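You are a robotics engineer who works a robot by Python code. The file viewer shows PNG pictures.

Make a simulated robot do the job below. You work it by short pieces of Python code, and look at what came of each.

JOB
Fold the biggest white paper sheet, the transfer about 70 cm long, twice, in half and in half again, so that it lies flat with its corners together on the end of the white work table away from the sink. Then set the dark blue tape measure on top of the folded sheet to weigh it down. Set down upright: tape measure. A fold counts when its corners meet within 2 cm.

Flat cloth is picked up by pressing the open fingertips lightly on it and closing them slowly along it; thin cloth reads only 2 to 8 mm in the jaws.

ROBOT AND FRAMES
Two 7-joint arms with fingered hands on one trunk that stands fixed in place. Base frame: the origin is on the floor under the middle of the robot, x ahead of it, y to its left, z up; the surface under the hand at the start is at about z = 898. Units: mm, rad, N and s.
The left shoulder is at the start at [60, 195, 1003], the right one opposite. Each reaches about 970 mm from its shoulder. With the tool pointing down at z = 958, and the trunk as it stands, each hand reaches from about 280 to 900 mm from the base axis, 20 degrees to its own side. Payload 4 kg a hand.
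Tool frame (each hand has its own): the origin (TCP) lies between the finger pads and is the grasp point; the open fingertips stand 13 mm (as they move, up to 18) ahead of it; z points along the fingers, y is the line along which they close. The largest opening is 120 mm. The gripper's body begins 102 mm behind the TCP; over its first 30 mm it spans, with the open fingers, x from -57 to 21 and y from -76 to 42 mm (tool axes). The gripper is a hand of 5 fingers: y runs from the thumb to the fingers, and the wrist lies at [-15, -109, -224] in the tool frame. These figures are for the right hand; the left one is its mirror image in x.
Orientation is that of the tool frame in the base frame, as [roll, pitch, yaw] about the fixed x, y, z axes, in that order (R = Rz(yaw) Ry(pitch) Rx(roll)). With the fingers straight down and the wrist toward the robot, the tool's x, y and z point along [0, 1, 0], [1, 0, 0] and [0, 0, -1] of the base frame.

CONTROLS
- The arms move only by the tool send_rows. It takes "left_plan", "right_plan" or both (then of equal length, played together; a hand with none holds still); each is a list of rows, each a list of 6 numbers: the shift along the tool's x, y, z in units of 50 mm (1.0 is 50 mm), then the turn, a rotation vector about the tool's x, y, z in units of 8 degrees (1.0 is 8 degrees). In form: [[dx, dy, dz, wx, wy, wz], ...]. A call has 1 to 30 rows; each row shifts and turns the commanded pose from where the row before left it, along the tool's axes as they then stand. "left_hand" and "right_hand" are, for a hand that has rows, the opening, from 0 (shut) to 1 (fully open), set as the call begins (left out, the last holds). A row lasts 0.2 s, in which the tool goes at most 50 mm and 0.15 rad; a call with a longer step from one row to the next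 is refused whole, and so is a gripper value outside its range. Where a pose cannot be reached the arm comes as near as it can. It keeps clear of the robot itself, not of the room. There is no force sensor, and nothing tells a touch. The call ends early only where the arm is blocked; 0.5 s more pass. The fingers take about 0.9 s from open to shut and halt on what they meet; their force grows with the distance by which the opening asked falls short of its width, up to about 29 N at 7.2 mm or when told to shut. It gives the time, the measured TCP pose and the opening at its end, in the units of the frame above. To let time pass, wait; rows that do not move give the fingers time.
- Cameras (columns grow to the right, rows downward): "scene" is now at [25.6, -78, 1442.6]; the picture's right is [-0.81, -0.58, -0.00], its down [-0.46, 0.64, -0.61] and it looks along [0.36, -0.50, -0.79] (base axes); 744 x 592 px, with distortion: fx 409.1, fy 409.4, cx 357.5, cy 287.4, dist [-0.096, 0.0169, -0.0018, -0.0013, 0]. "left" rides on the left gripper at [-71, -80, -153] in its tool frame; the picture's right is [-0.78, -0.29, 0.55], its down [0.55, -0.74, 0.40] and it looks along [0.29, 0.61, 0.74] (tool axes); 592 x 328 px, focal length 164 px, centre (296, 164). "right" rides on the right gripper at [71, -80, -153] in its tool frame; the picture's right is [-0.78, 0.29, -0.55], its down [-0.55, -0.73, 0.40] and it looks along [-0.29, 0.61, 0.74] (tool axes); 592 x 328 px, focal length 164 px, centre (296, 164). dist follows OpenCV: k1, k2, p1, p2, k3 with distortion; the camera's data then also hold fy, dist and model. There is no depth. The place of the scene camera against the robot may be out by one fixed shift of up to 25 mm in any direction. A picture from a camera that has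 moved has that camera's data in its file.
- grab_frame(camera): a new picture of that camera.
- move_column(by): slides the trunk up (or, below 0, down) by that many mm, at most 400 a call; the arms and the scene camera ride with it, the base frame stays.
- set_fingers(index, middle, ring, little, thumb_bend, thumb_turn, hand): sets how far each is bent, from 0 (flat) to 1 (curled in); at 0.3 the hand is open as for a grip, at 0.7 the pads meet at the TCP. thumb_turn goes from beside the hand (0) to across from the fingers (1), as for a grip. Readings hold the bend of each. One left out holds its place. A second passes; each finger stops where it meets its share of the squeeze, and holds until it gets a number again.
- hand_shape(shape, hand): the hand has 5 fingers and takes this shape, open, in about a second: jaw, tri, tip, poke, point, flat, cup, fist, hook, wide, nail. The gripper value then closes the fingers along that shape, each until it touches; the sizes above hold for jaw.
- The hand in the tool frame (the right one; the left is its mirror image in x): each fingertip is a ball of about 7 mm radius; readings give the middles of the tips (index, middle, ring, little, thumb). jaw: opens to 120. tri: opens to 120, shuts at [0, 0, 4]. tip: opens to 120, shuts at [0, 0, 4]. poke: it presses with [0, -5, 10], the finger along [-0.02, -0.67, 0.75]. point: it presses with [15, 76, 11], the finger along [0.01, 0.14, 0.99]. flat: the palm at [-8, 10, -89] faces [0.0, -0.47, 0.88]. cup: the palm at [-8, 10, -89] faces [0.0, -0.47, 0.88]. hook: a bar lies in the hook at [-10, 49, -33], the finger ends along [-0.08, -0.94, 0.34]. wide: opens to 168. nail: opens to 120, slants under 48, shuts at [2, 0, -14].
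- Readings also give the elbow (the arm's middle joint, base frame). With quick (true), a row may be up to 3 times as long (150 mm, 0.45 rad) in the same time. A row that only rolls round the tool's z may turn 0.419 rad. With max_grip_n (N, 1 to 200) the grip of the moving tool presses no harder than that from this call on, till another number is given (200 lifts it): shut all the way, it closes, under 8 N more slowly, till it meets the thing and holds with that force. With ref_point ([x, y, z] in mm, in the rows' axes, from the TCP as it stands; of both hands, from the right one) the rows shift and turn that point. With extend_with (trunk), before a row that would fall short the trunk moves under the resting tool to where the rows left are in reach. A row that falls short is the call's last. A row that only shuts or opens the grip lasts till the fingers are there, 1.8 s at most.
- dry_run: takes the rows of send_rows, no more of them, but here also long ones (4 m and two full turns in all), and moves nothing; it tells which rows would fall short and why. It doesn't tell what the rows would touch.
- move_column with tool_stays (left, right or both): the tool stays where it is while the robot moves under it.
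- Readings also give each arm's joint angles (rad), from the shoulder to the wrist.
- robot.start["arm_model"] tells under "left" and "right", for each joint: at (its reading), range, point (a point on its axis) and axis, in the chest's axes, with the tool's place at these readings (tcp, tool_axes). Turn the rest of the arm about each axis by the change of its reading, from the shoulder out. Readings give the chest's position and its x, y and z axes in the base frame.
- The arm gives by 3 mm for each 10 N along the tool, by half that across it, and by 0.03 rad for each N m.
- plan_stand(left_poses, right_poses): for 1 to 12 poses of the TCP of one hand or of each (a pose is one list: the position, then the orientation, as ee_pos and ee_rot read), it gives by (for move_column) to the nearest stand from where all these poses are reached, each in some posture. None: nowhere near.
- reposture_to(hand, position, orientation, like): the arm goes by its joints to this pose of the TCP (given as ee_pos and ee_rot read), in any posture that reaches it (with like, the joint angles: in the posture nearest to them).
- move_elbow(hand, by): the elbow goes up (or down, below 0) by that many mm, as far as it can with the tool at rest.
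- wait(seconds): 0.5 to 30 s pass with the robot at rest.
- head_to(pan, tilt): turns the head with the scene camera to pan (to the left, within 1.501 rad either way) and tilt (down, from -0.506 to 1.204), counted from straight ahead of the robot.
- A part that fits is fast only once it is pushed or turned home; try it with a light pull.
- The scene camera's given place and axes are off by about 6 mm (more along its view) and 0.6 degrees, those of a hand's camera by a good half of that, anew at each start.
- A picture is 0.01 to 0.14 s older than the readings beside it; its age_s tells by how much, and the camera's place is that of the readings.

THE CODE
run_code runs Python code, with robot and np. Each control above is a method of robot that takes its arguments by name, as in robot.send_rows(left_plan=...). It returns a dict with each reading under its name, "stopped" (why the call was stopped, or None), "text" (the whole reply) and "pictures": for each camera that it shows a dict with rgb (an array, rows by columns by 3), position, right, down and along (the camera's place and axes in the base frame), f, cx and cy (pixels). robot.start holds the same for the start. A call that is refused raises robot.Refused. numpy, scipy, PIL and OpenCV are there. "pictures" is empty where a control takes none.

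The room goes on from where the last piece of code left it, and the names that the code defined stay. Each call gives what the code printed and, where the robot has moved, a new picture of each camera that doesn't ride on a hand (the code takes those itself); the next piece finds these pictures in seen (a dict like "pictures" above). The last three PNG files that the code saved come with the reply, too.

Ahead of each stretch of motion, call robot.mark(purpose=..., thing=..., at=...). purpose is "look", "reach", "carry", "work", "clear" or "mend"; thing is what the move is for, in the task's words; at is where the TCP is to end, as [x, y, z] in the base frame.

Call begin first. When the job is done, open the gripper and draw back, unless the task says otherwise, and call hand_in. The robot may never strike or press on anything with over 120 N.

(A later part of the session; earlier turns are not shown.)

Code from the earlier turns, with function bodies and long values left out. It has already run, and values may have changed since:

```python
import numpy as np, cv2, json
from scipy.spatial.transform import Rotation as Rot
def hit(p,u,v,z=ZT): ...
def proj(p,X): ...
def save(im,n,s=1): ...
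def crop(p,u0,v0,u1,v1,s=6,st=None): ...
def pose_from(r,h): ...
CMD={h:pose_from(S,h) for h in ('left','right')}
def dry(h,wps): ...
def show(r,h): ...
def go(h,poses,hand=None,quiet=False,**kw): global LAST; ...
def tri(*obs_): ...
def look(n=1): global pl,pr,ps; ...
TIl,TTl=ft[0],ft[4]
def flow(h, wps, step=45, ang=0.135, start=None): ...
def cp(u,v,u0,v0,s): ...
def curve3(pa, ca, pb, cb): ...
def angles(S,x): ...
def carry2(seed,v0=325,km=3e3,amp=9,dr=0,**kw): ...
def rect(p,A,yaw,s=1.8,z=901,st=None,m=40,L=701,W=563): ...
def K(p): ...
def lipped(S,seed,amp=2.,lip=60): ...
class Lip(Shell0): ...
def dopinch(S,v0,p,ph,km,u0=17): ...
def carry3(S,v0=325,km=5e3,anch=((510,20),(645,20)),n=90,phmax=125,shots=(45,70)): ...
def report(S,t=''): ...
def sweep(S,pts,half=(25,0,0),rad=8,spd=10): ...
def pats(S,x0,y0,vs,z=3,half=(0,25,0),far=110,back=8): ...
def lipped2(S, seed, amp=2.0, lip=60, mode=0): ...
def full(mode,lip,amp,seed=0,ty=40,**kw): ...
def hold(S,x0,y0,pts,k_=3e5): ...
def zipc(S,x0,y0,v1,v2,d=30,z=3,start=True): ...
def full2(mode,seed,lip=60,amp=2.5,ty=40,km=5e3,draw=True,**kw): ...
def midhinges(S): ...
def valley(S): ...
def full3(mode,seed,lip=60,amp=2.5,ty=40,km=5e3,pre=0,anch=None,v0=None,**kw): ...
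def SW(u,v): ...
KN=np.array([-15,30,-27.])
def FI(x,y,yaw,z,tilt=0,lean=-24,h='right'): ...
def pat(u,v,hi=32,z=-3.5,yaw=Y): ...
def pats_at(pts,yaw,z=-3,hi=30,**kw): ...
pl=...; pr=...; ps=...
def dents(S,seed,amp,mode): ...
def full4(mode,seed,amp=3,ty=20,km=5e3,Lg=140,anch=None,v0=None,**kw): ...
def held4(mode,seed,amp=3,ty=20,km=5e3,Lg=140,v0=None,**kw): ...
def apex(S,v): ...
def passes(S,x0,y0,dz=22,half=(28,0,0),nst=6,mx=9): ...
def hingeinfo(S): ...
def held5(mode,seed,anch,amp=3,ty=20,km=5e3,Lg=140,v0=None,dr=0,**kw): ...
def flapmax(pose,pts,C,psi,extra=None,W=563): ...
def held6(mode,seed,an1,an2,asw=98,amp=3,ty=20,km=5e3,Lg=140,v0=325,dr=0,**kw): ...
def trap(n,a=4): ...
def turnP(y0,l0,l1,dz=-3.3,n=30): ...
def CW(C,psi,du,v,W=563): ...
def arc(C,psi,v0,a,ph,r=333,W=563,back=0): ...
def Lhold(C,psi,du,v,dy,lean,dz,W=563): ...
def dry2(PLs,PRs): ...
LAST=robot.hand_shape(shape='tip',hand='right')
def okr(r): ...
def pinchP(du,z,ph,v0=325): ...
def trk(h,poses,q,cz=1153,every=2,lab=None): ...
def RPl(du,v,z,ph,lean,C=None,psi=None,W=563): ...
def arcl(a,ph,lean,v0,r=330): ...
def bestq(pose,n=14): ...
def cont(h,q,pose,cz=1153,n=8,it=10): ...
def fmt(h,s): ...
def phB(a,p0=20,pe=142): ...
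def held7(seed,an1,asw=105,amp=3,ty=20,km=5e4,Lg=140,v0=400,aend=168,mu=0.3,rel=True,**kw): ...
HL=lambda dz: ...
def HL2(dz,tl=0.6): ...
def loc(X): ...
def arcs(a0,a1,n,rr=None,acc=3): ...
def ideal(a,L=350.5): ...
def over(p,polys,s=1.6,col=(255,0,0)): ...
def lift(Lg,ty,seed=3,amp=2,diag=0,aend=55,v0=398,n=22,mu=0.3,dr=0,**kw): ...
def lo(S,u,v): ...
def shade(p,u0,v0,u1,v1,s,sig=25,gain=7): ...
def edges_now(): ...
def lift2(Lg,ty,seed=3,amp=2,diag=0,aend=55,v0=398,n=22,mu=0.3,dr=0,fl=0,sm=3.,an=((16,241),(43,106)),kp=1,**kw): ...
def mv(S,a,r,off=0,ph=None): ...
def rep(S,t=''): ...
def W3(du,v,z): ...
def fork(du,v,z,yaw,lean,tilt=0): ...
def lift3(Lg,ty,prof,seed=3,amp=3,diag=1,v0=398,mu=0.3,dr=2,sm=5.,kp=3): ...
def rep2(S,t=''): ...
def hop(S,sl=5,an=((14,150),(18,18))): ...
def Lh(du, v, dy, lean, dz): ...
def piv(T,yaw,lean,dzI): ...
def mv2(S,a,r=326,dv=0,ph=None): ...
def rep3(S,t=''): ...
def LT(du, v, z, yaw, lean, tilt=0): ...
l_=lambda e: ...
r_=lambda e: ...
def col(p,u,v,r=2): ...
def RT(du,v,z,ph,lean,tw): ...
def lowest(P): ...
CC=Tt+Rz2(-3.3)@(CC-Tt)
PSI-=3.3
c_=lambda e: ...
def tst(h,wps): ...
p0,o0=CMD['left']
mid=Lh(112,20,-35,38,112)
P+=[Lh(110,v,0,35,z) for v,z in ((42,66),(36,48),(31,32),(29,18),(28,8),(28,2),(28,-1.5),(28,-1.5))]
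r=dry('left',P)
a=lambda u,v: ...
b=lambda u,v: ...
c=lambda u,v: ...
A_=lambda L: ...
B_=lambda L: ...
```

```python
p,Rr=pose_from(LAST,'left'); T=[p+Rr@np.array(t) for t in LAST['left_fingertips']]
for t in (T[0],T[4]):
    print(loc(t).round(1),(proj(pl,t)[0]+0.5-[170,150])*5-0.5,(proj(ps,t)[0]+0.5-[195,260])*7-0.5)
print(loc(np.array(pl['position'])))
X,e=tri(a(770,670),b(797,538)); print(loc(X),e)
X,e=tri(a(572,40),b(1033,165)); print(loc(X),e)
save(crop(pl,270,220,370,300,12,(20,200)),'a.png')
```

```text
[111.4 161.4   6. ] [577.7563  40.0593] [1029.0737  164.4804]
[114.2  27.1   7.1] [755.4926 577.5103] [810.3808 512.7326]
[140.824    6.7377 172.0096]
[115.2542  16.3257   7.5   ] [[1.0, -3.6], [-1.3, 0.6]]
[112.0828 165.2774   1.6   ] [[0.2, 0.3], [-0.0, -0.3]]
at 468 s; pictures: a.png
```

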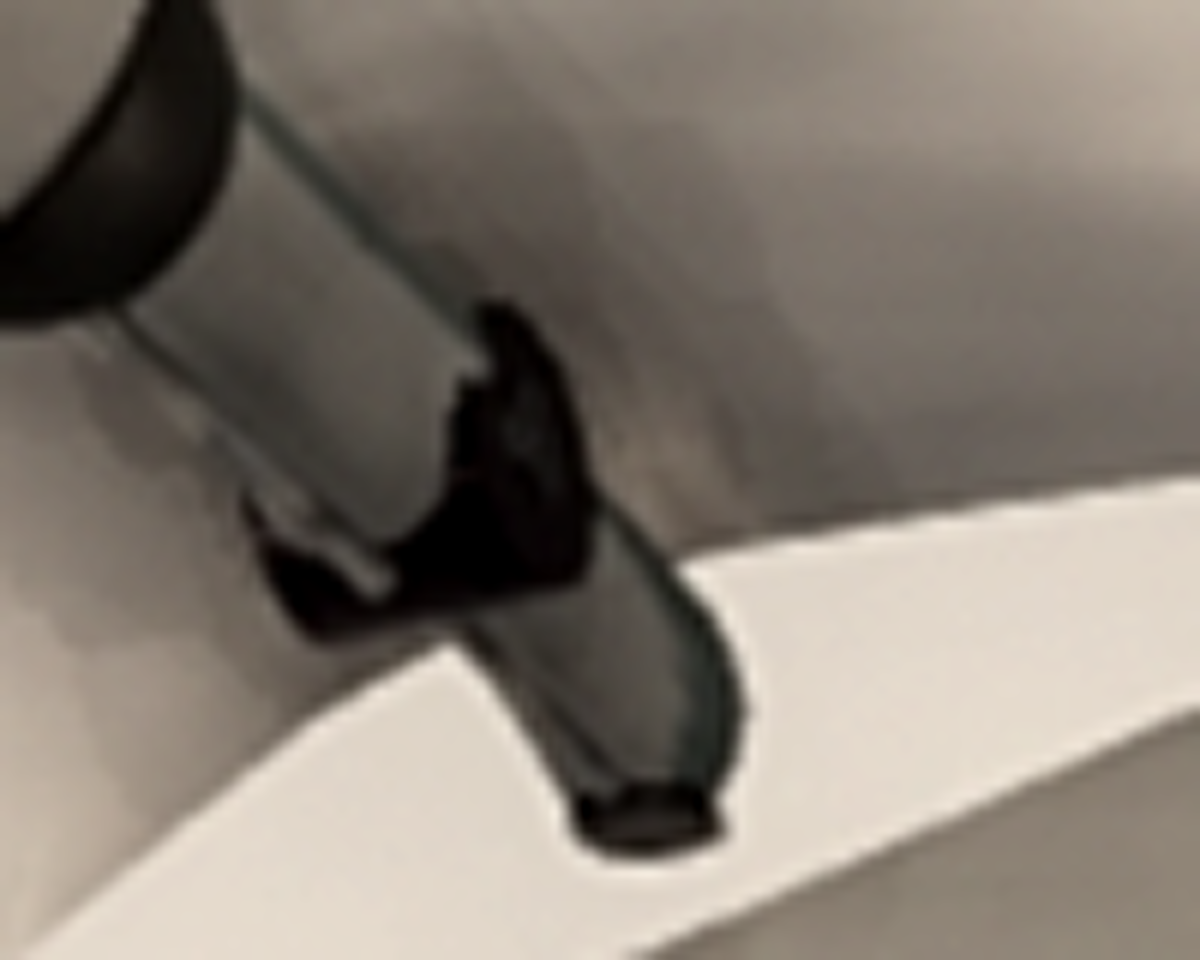

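```python
def FL(du,v,z,dy=0): return FI(*CW(CC,PSI,du,v),PSI-90-dy,z,h='left')
up=[Lh(110,28,0,35,5),Lh(109,26,0,34,20),Lh(106,24,0,32,48),Lh(95,30,0,29,76),Lh(72,42,0,26,88)]
W=up+[FL(32,130,60),FL(32,130,-3),FL(30,85,-3),FL(28,45,-3),FL(26,15,-3),FL(26,220,0)]
print(tst('left',W))
robot.mark(purpose='work',thing='paper sheet (crease the first fold)',at=FL(32,130,0)[0].round().tolist())
go('left',up,quiet=True)
LAST=robot.hand_shape(shape='fist',hand='left'); show(LAST,'left'); print(LAST['left_fingertips']); look(1)
```

```text
every row is in reach
left t 471.7 pos [310.5, -439.9, 998.4] cmd [ 310.8 -440.9  996.5] rot err [-0.2   0.1  -0.35] w 0.0 stopped None
  bend [0.99, 0.97, 0.97, 0.96, 0.94, 0.67] q [-1.021, 1.122, 0.049, 1.236, 0.634, 0.623, -0.627] elbow [235.0, -33.8, 1360.6] chest z 1151.6
  tips [[(332.1), (-423.5), (1061.5)], [(342.8), (-419.2), (1049.6)], [(358.6), (-414.0), (1049.9)], [(371.6), (-412.5), (1048.6)], [(305.6), (-473.3), (1027.7)]]
[[-5.6, -9.6, -67.8], [9.8, -12.0, -62.1], [24.5, -13.7, -69.6], [36.8, -12.5, -74.1], [-23.0, 32.5, -20.4]]
at 472 s; pictures: scene, h.png
```

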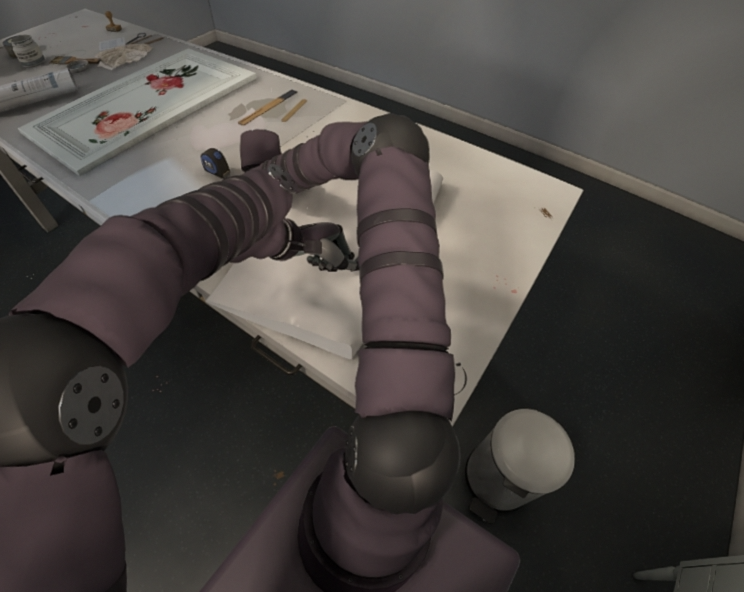

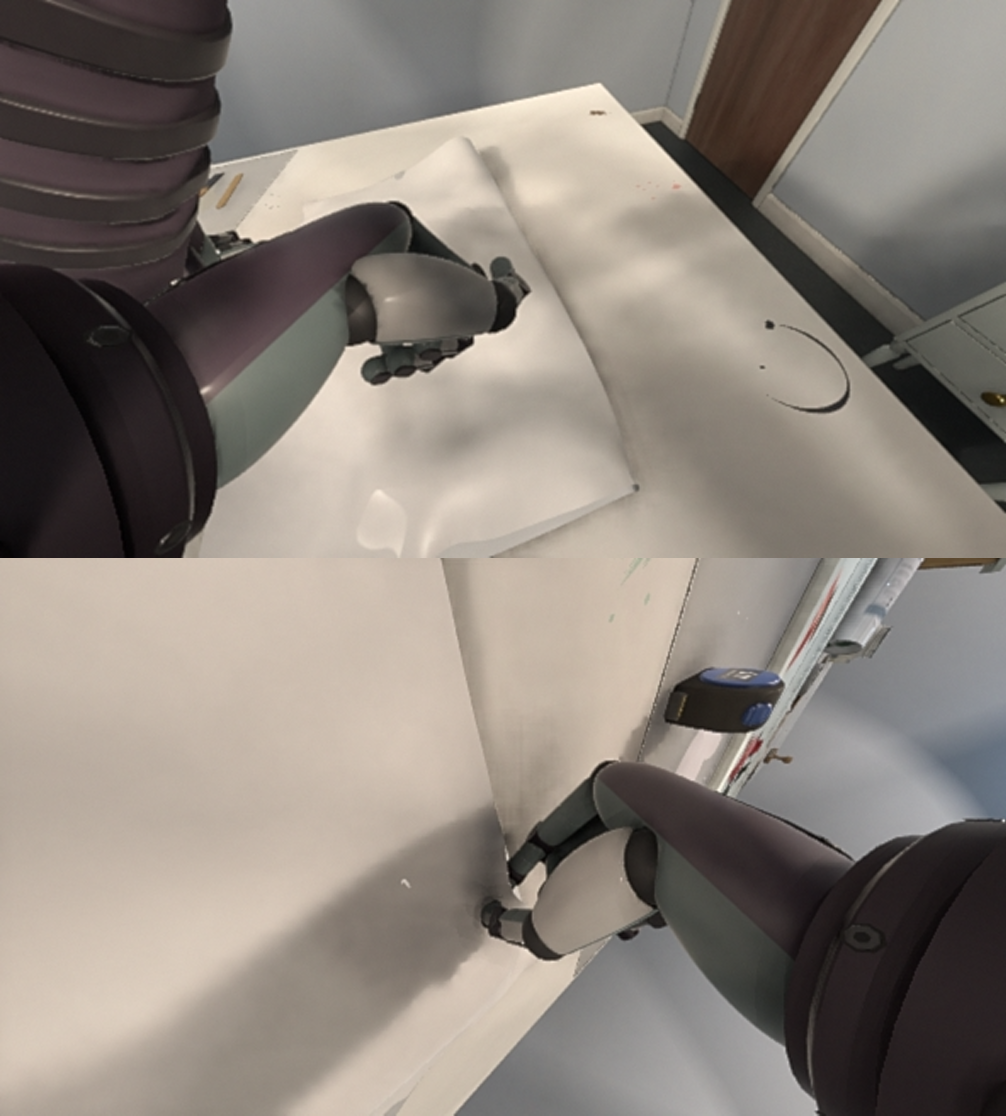

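```python
look(4)
save(crop(ps,195,260,375,370,7,(90,200)),'b.png')
save(crop(pl,160,65,400,328,4,(110,225)),'a.png')
save(crop(pr,170,190,380,328,6,(120,230)),'c.png')
```

```text
at 472 s; pictures: b.png, a.png, c.png
```

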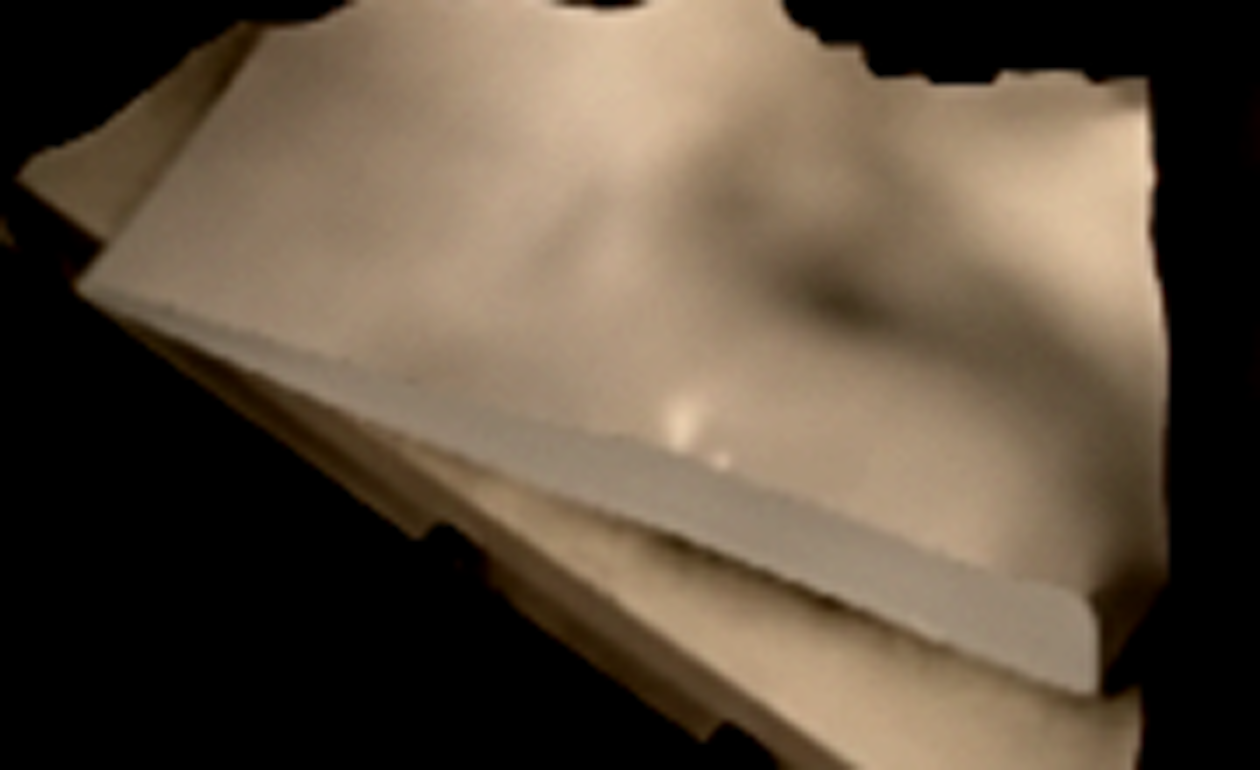

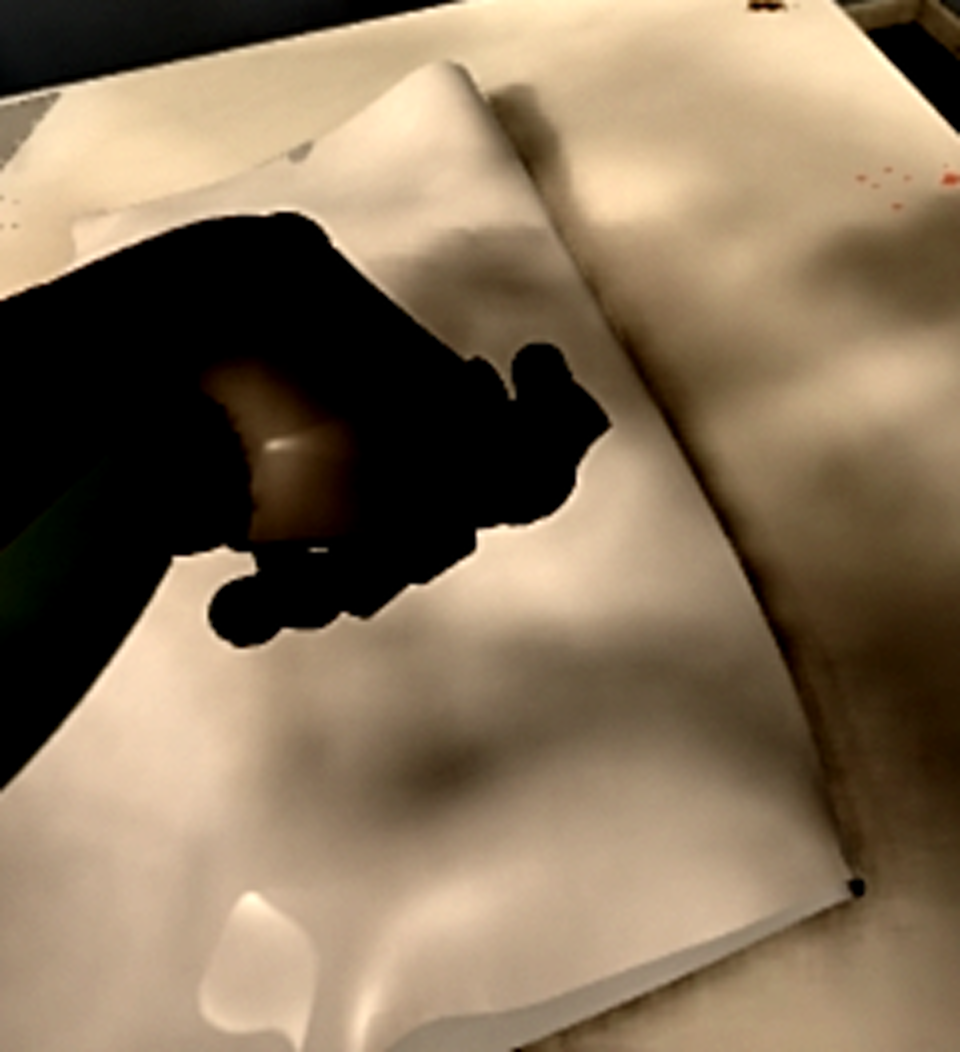

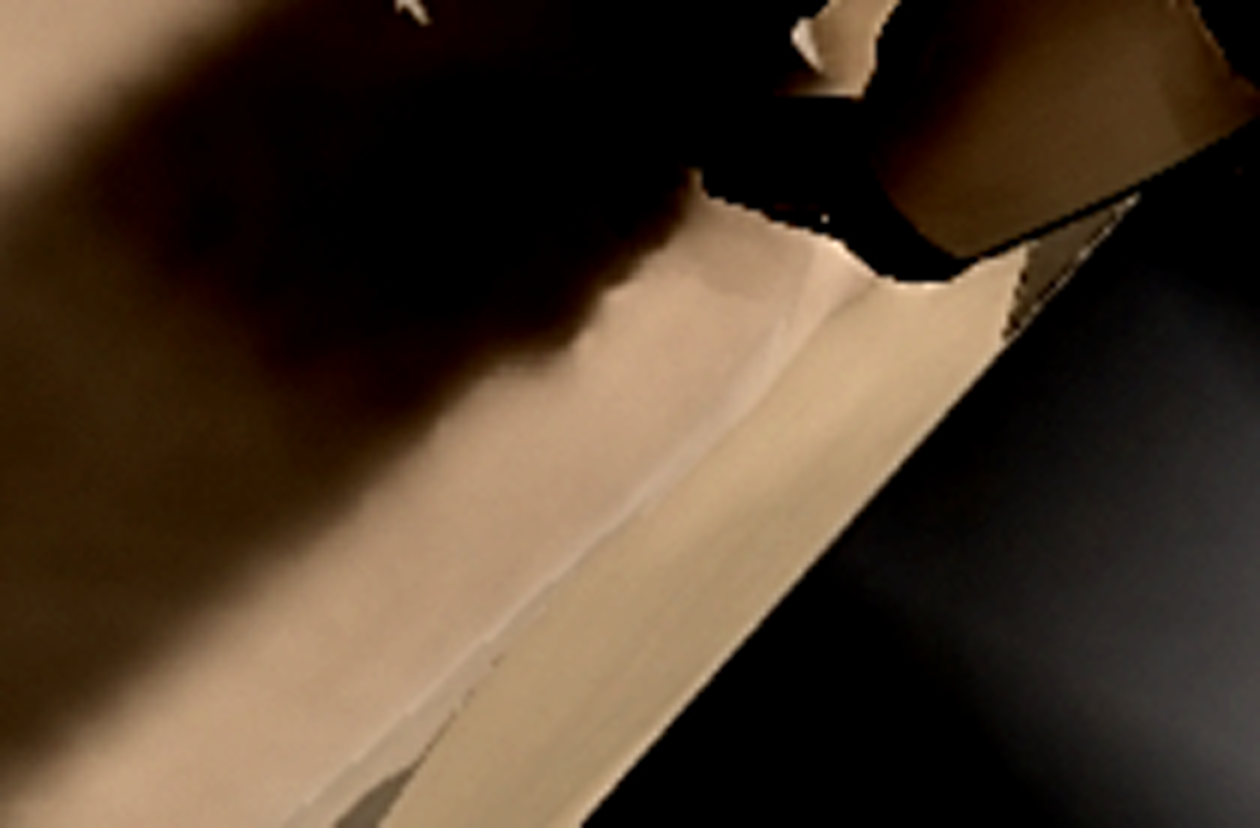

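```python
a=lambda u,v: (pl,cp(u,v,160,65,4)); b=lambda u,v:(ps,cp(u,v,195,260,7))
print(loc(np.array(pl['position'])))
for n,ua,ub in [('bend lo',(858,897),(1092,692)),('bend mid',(866,888),(1099,640)),('bend hi',(858,880),(1075,590))]:
    X,e=tri(a(*ua),b(*ub)); print(n,X,loc(X).round(1),e)
for z in (903,912): print('fold silhouette',[loc(hit(pl,*a(*u)[1],z)).round().tolist() for u in [(825,790),(795,680),(740,555),(670,420),(620,335),(555,225),(510,140)]])
print('A/B',loc(hit(ps,*b(76,288)[1],903)),loc(hit(ps,*b(92,280)[1],905)))
```

```text
[ 76.4391  19.8494 264.8277]
bend lo [ 240.9 -355.1  903.1] [22.5 10.2  4.1] [[0.2, -0.5], [-0.3, 0.1]]
bend mid [ 242.  -357.7  925.8] [23.  13.  26.8] [[0.6, -1.7], [-1.0, 0.3]]
bend hi [ 248.4 -358.3  945.2] [29.2 14.8 46.2] [[0.2, -0.5], [-0.3, 0.1]]
fold silhouette [[17.0, 37.0, 4.0], [9.0, 71.0, 4.0], [5.0, 121.0, 4.0], [4.0, 196.0, 4.0], [6.0, 259.0, 4.0], [9.0, 369.0, 4.0], [9.0, 486.0, 4.0]]
fold silhouette [[19.0, 37.0, 13.0], [11.0, 69.0, 13.0], [7.0, 118.0, 13.0], [6.0, 190.0, 13.0], [8.0, 251.0, 13.0], [11.0, 357.0, 13.0], [12.0, 470.0, 13.0]]
A/B [345.8819   6.3552   4.    ] [341.915    9.7546   6.    ]
at 472 s; pictures: none, as the robot has not moved
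```

```python
def patsL(pts,z=-2.5,hi=24,first=45,end=True,dy=0):
    P=[]; cur=CMD['left']
    for i,c in enumerate(pts):
        h_=first if i==0 else (c[2] if len(c)>2 else hi)
        P+=flow('left',[FL(c[0],c[1],h_,dy)],45,0.135,start=cur)
        P+=[FL(c[0],c[1],zz,dy) for zz in ([h_*0.45+2] if h_>35 else [])+[7,z,z]]
        if i<len(pts)-1 or end: P+=[FL(c[0],c[1],14,dy)]
        cur=P[-1]
    return P
P=patsL([(38,215),(36,172),(36,130,28),(44,92,38)],end=False)
r=dry('left',P[:30])
if okr(r):
    go('left',P); look(1)
    p,Rr=pose_from(LAST,'left'); print(loc(p+Rr@(KN*[-1,1,1])))
```

```text
every row is in reach
left fingertips at the last pose, as now bent (base frame): [[270.0, -393.0, 943.0], [281.0, -388.0, 932.0], [295.0, -382.0, 932.0], [309.0, -381.0, 931.0], [245.0, -441.0, 907.0]]
left t 476.7 pos [251.0, -406.6, 880.6] cmd [ 248.3 -406.5  877.9] rot err [-0.29  0.34  0.06] w 0.0 stopped None
  bend [1.0, 1.0, 1.0, 1.0, 0.98, 0.84] q [-0.97, 1.206, 0.161, 1.471, 0.744, 0.323, -0.873] elbow [249.8, -41.1, 1334.4] chest z 1153.7
  tips [[(273.7), (-394.7), (945.4)], [(284.1), (-388.0), (939.2)], [(299.4), (-383.2), (939.3)], [(311.3), (-381.4), (938.9)], [(245.0), (-439.6), (910.6)]]
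[46.5255 92.5394  0.4628]
at 477 s; pictures: scene, h.png
```

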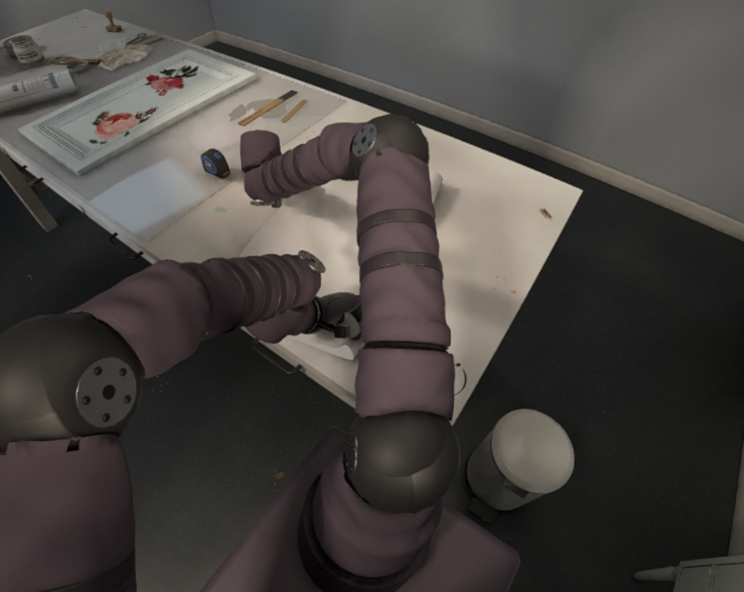

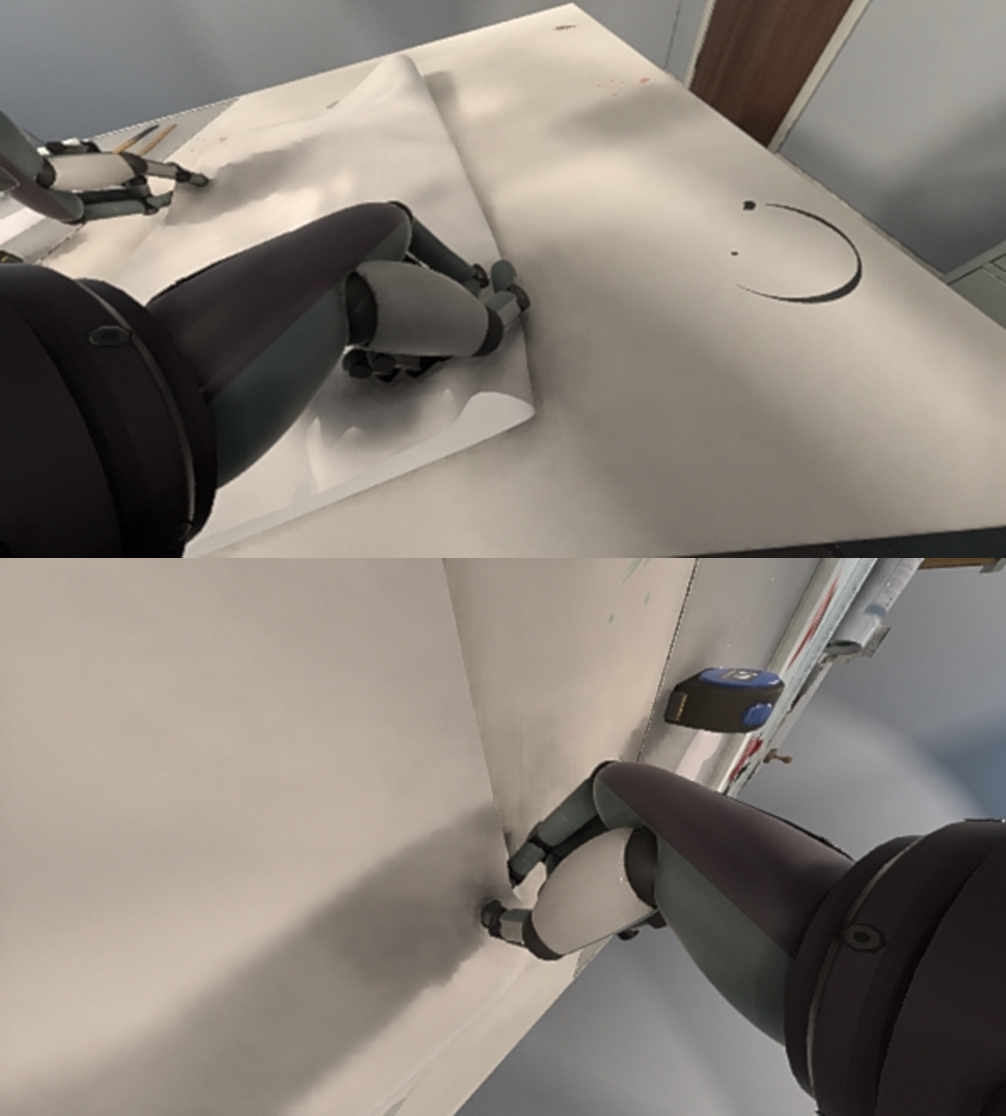

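```python
look(4)
save(crop(pl,150,170,340,328,7,(60,220)),'a.png')
save(crop(ps,290,310,370,370,12,(60,200)),'b.png')
save(crop(pl,90,20,330,190,5,(110,225)),'c.png')
print(LAST['left_fingertips'])
```

```text
[[-3.5, -6.7, -69.3], [9.6, -11.2, -68.3], [24.2, -12.7, -74.8], [35.4, -12.1, -79.2], [-23.5, 31.2, -22.3]]
at 477 s; pictures: a.png, b.png, c.png
```

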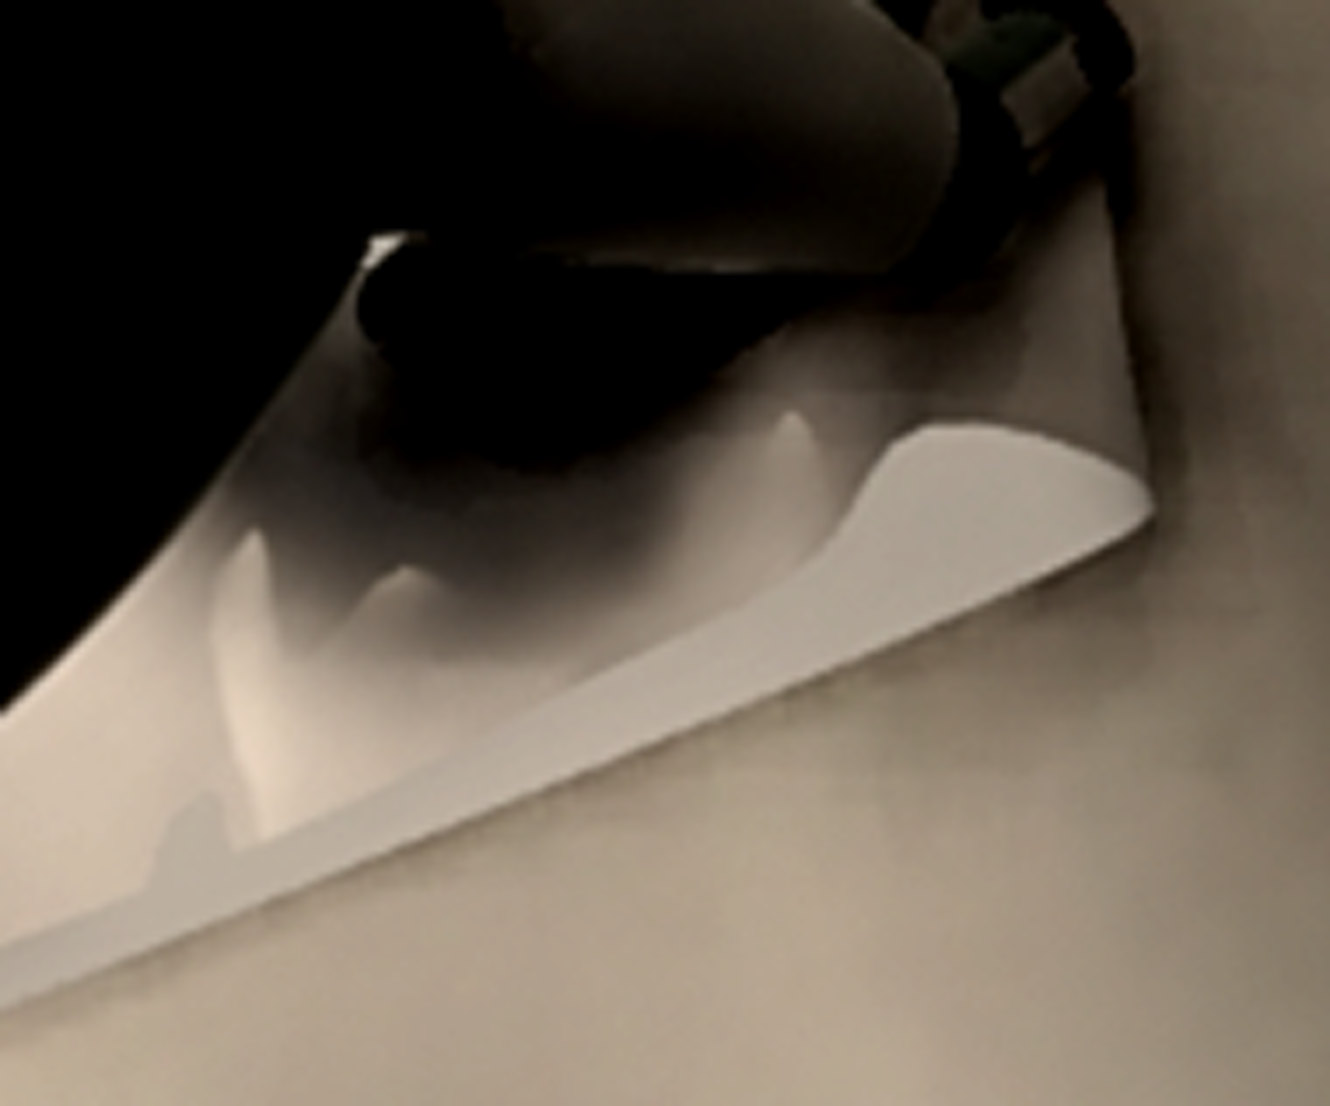

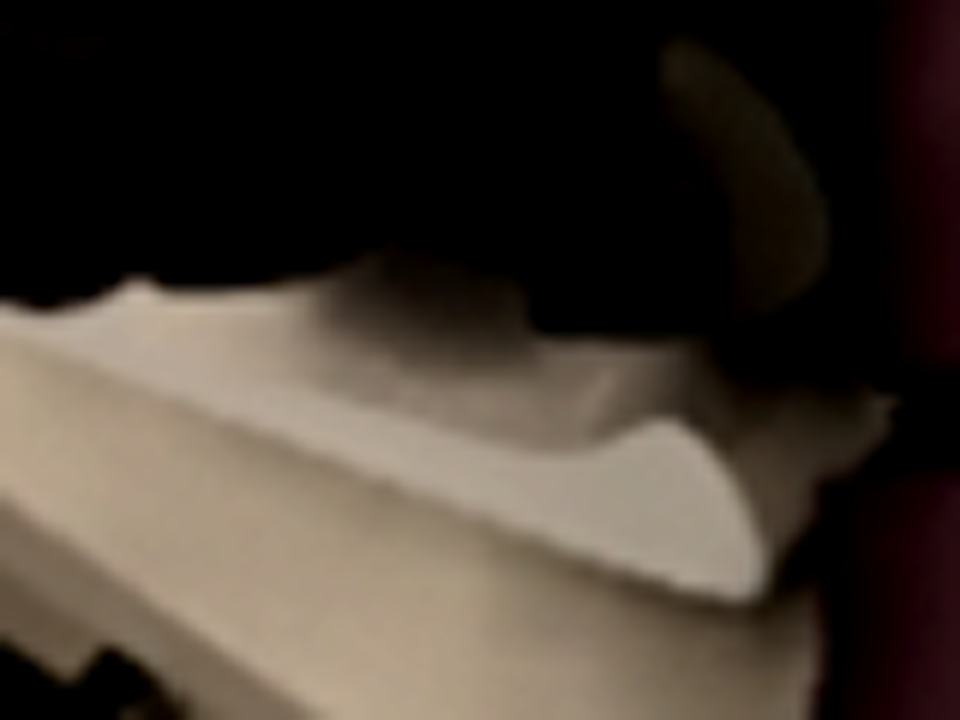

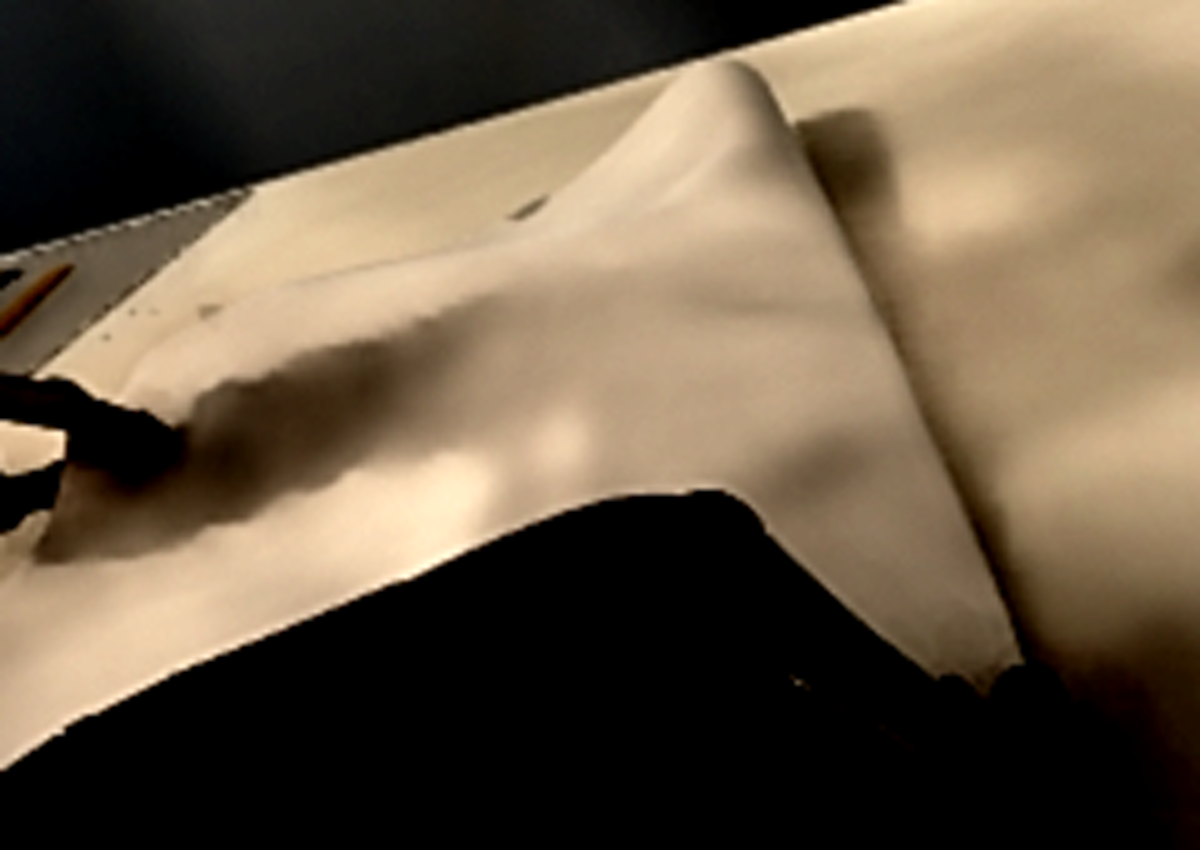

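```python
P=[FL(46,92,6),FL(56,84,20),FL(85,55,26),FL(112,30,20),FL(106,27,9),FL(98,26,2),FL(94,26,-2),FL(94,26,-2),FL(94,26,6),FL(88,26,9),FL(79,26,5),FL(73,26,0.5),FL(72,26,-2),FL(72,26,-2)]
r=dry('left',P)
if okr(r):
    go('left',P); look(2)
    save(crop(pl,200,130,390,290,7,(60,220)),'a.png')
```

```text
every row is in reach
left fingertips at the last pose, as now bent (base frame): [[286.0, -324.0, 944.0], [297.0, -318.0, 937.0], [312.0, -313.0, 938.0], [324.0, -311.0, 937.0], [258.0, -369.0, 908.0]]
left t 480.1 pos [264.6, -335.9, 880.8] cmd [ 262.4 -336.2  878.4] rot err [-0.44  0.28 -0.15] w 0.0 stopped None
  bend [1.0, 1.0, 1.0, 1.0, 0.98, 0.84] q [-0.784, 1.096, 0.248, 1.693, 0.75, 0.255, -1.028] elbow [288.3, 14.2, 1354.1] chest z 1153.7
  tips [[(287.3), (-323.8), (945.6)], [(297.9), (-317.2), (940.2)], [(313.0), (-312.3), (939.5)], [(324.9), (-310.3), (939.0)], [(258.8), (-368.9), (910.9)]]
at 480 s; pictures: scene, h.png, a.png
```

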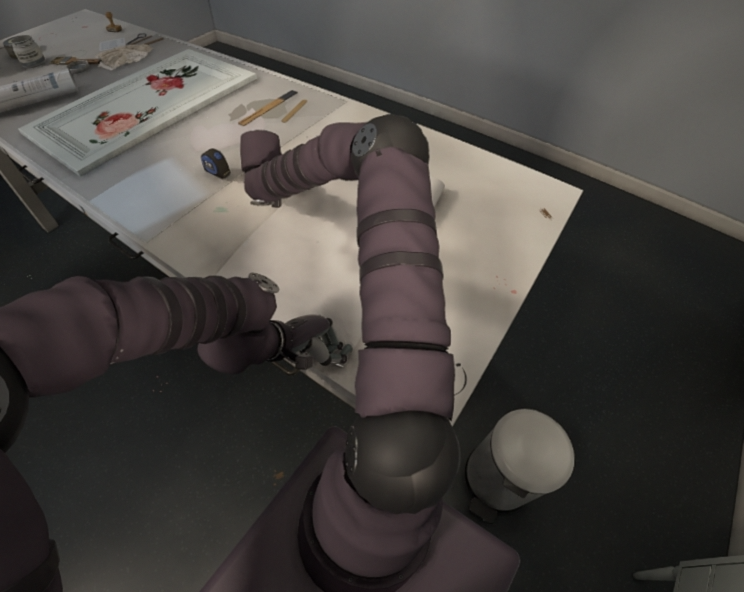

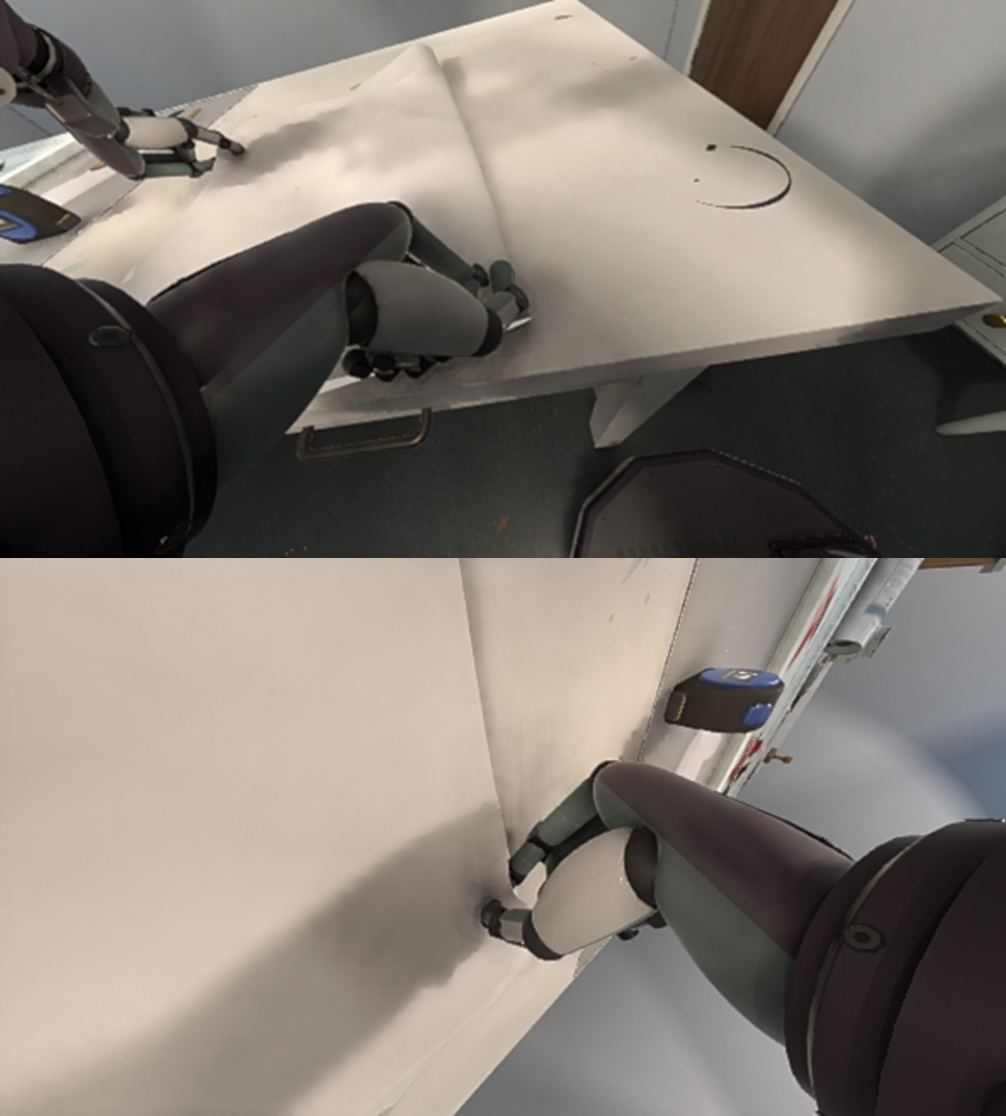

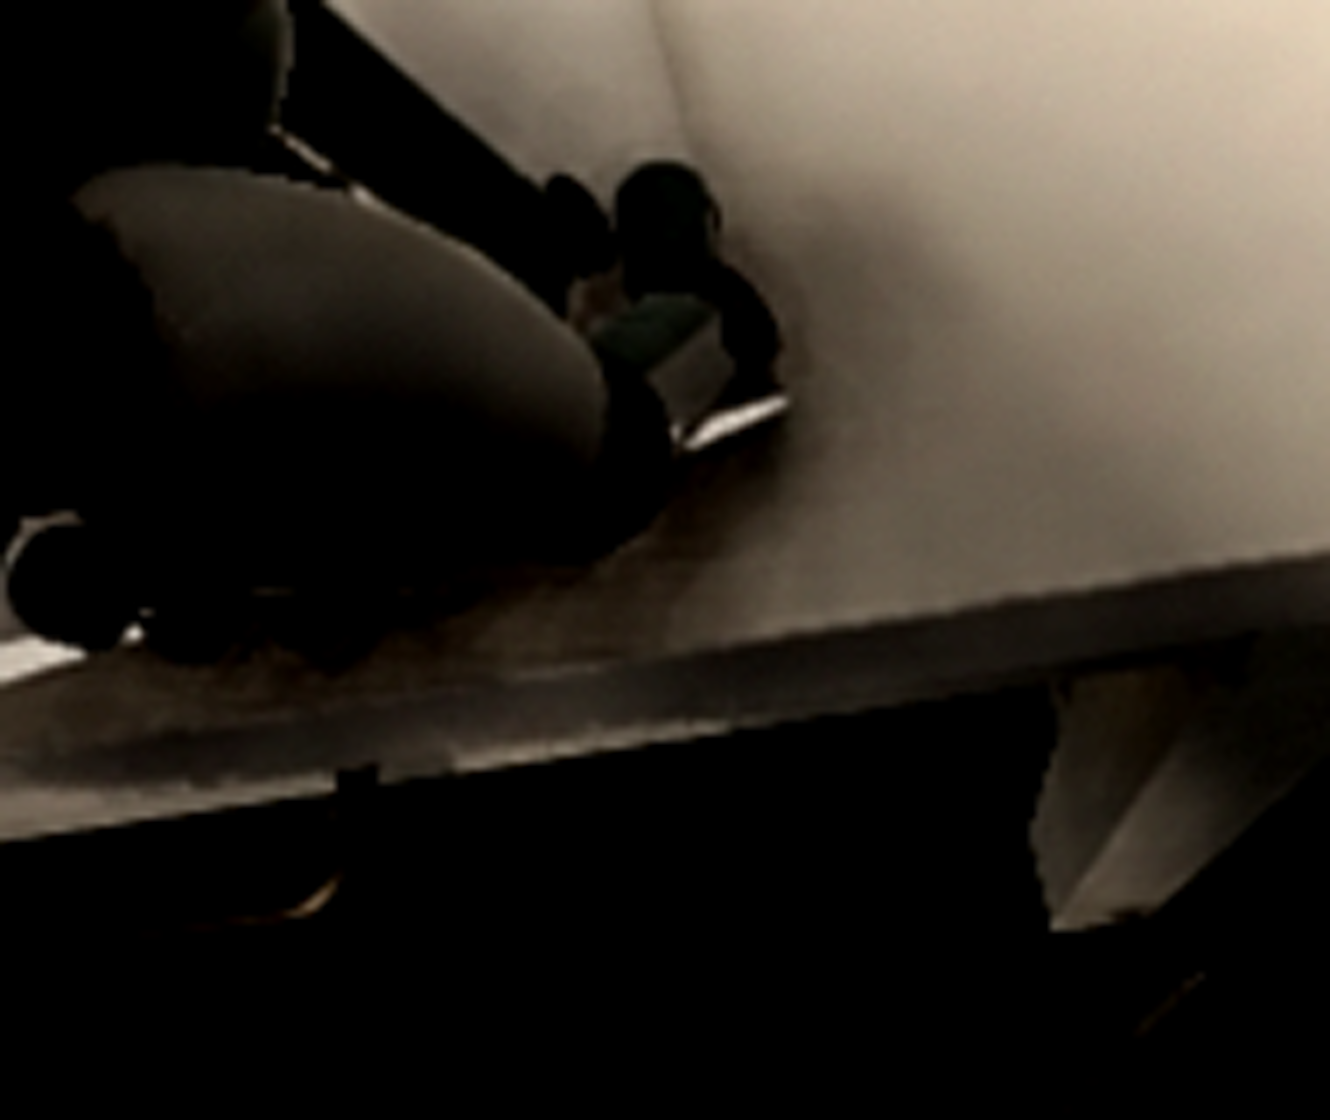

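```python
look(4)
print('end',loc(hit(pl,*cp(788,402,200,130,7),902)))
save(crop(pl,20,10,320,190,4.5,(110,225)),'a.png')
save(crop(ps,195,185,375,330,7,(110,215)),'b.png')
save(crop(pr,150,0,400,328,3.5,(120,230)),'c.png')
```

```text
end [31.8631 -7.6027  3.    ]
at 480 s; pictures: a.png, b.png, c.png
```

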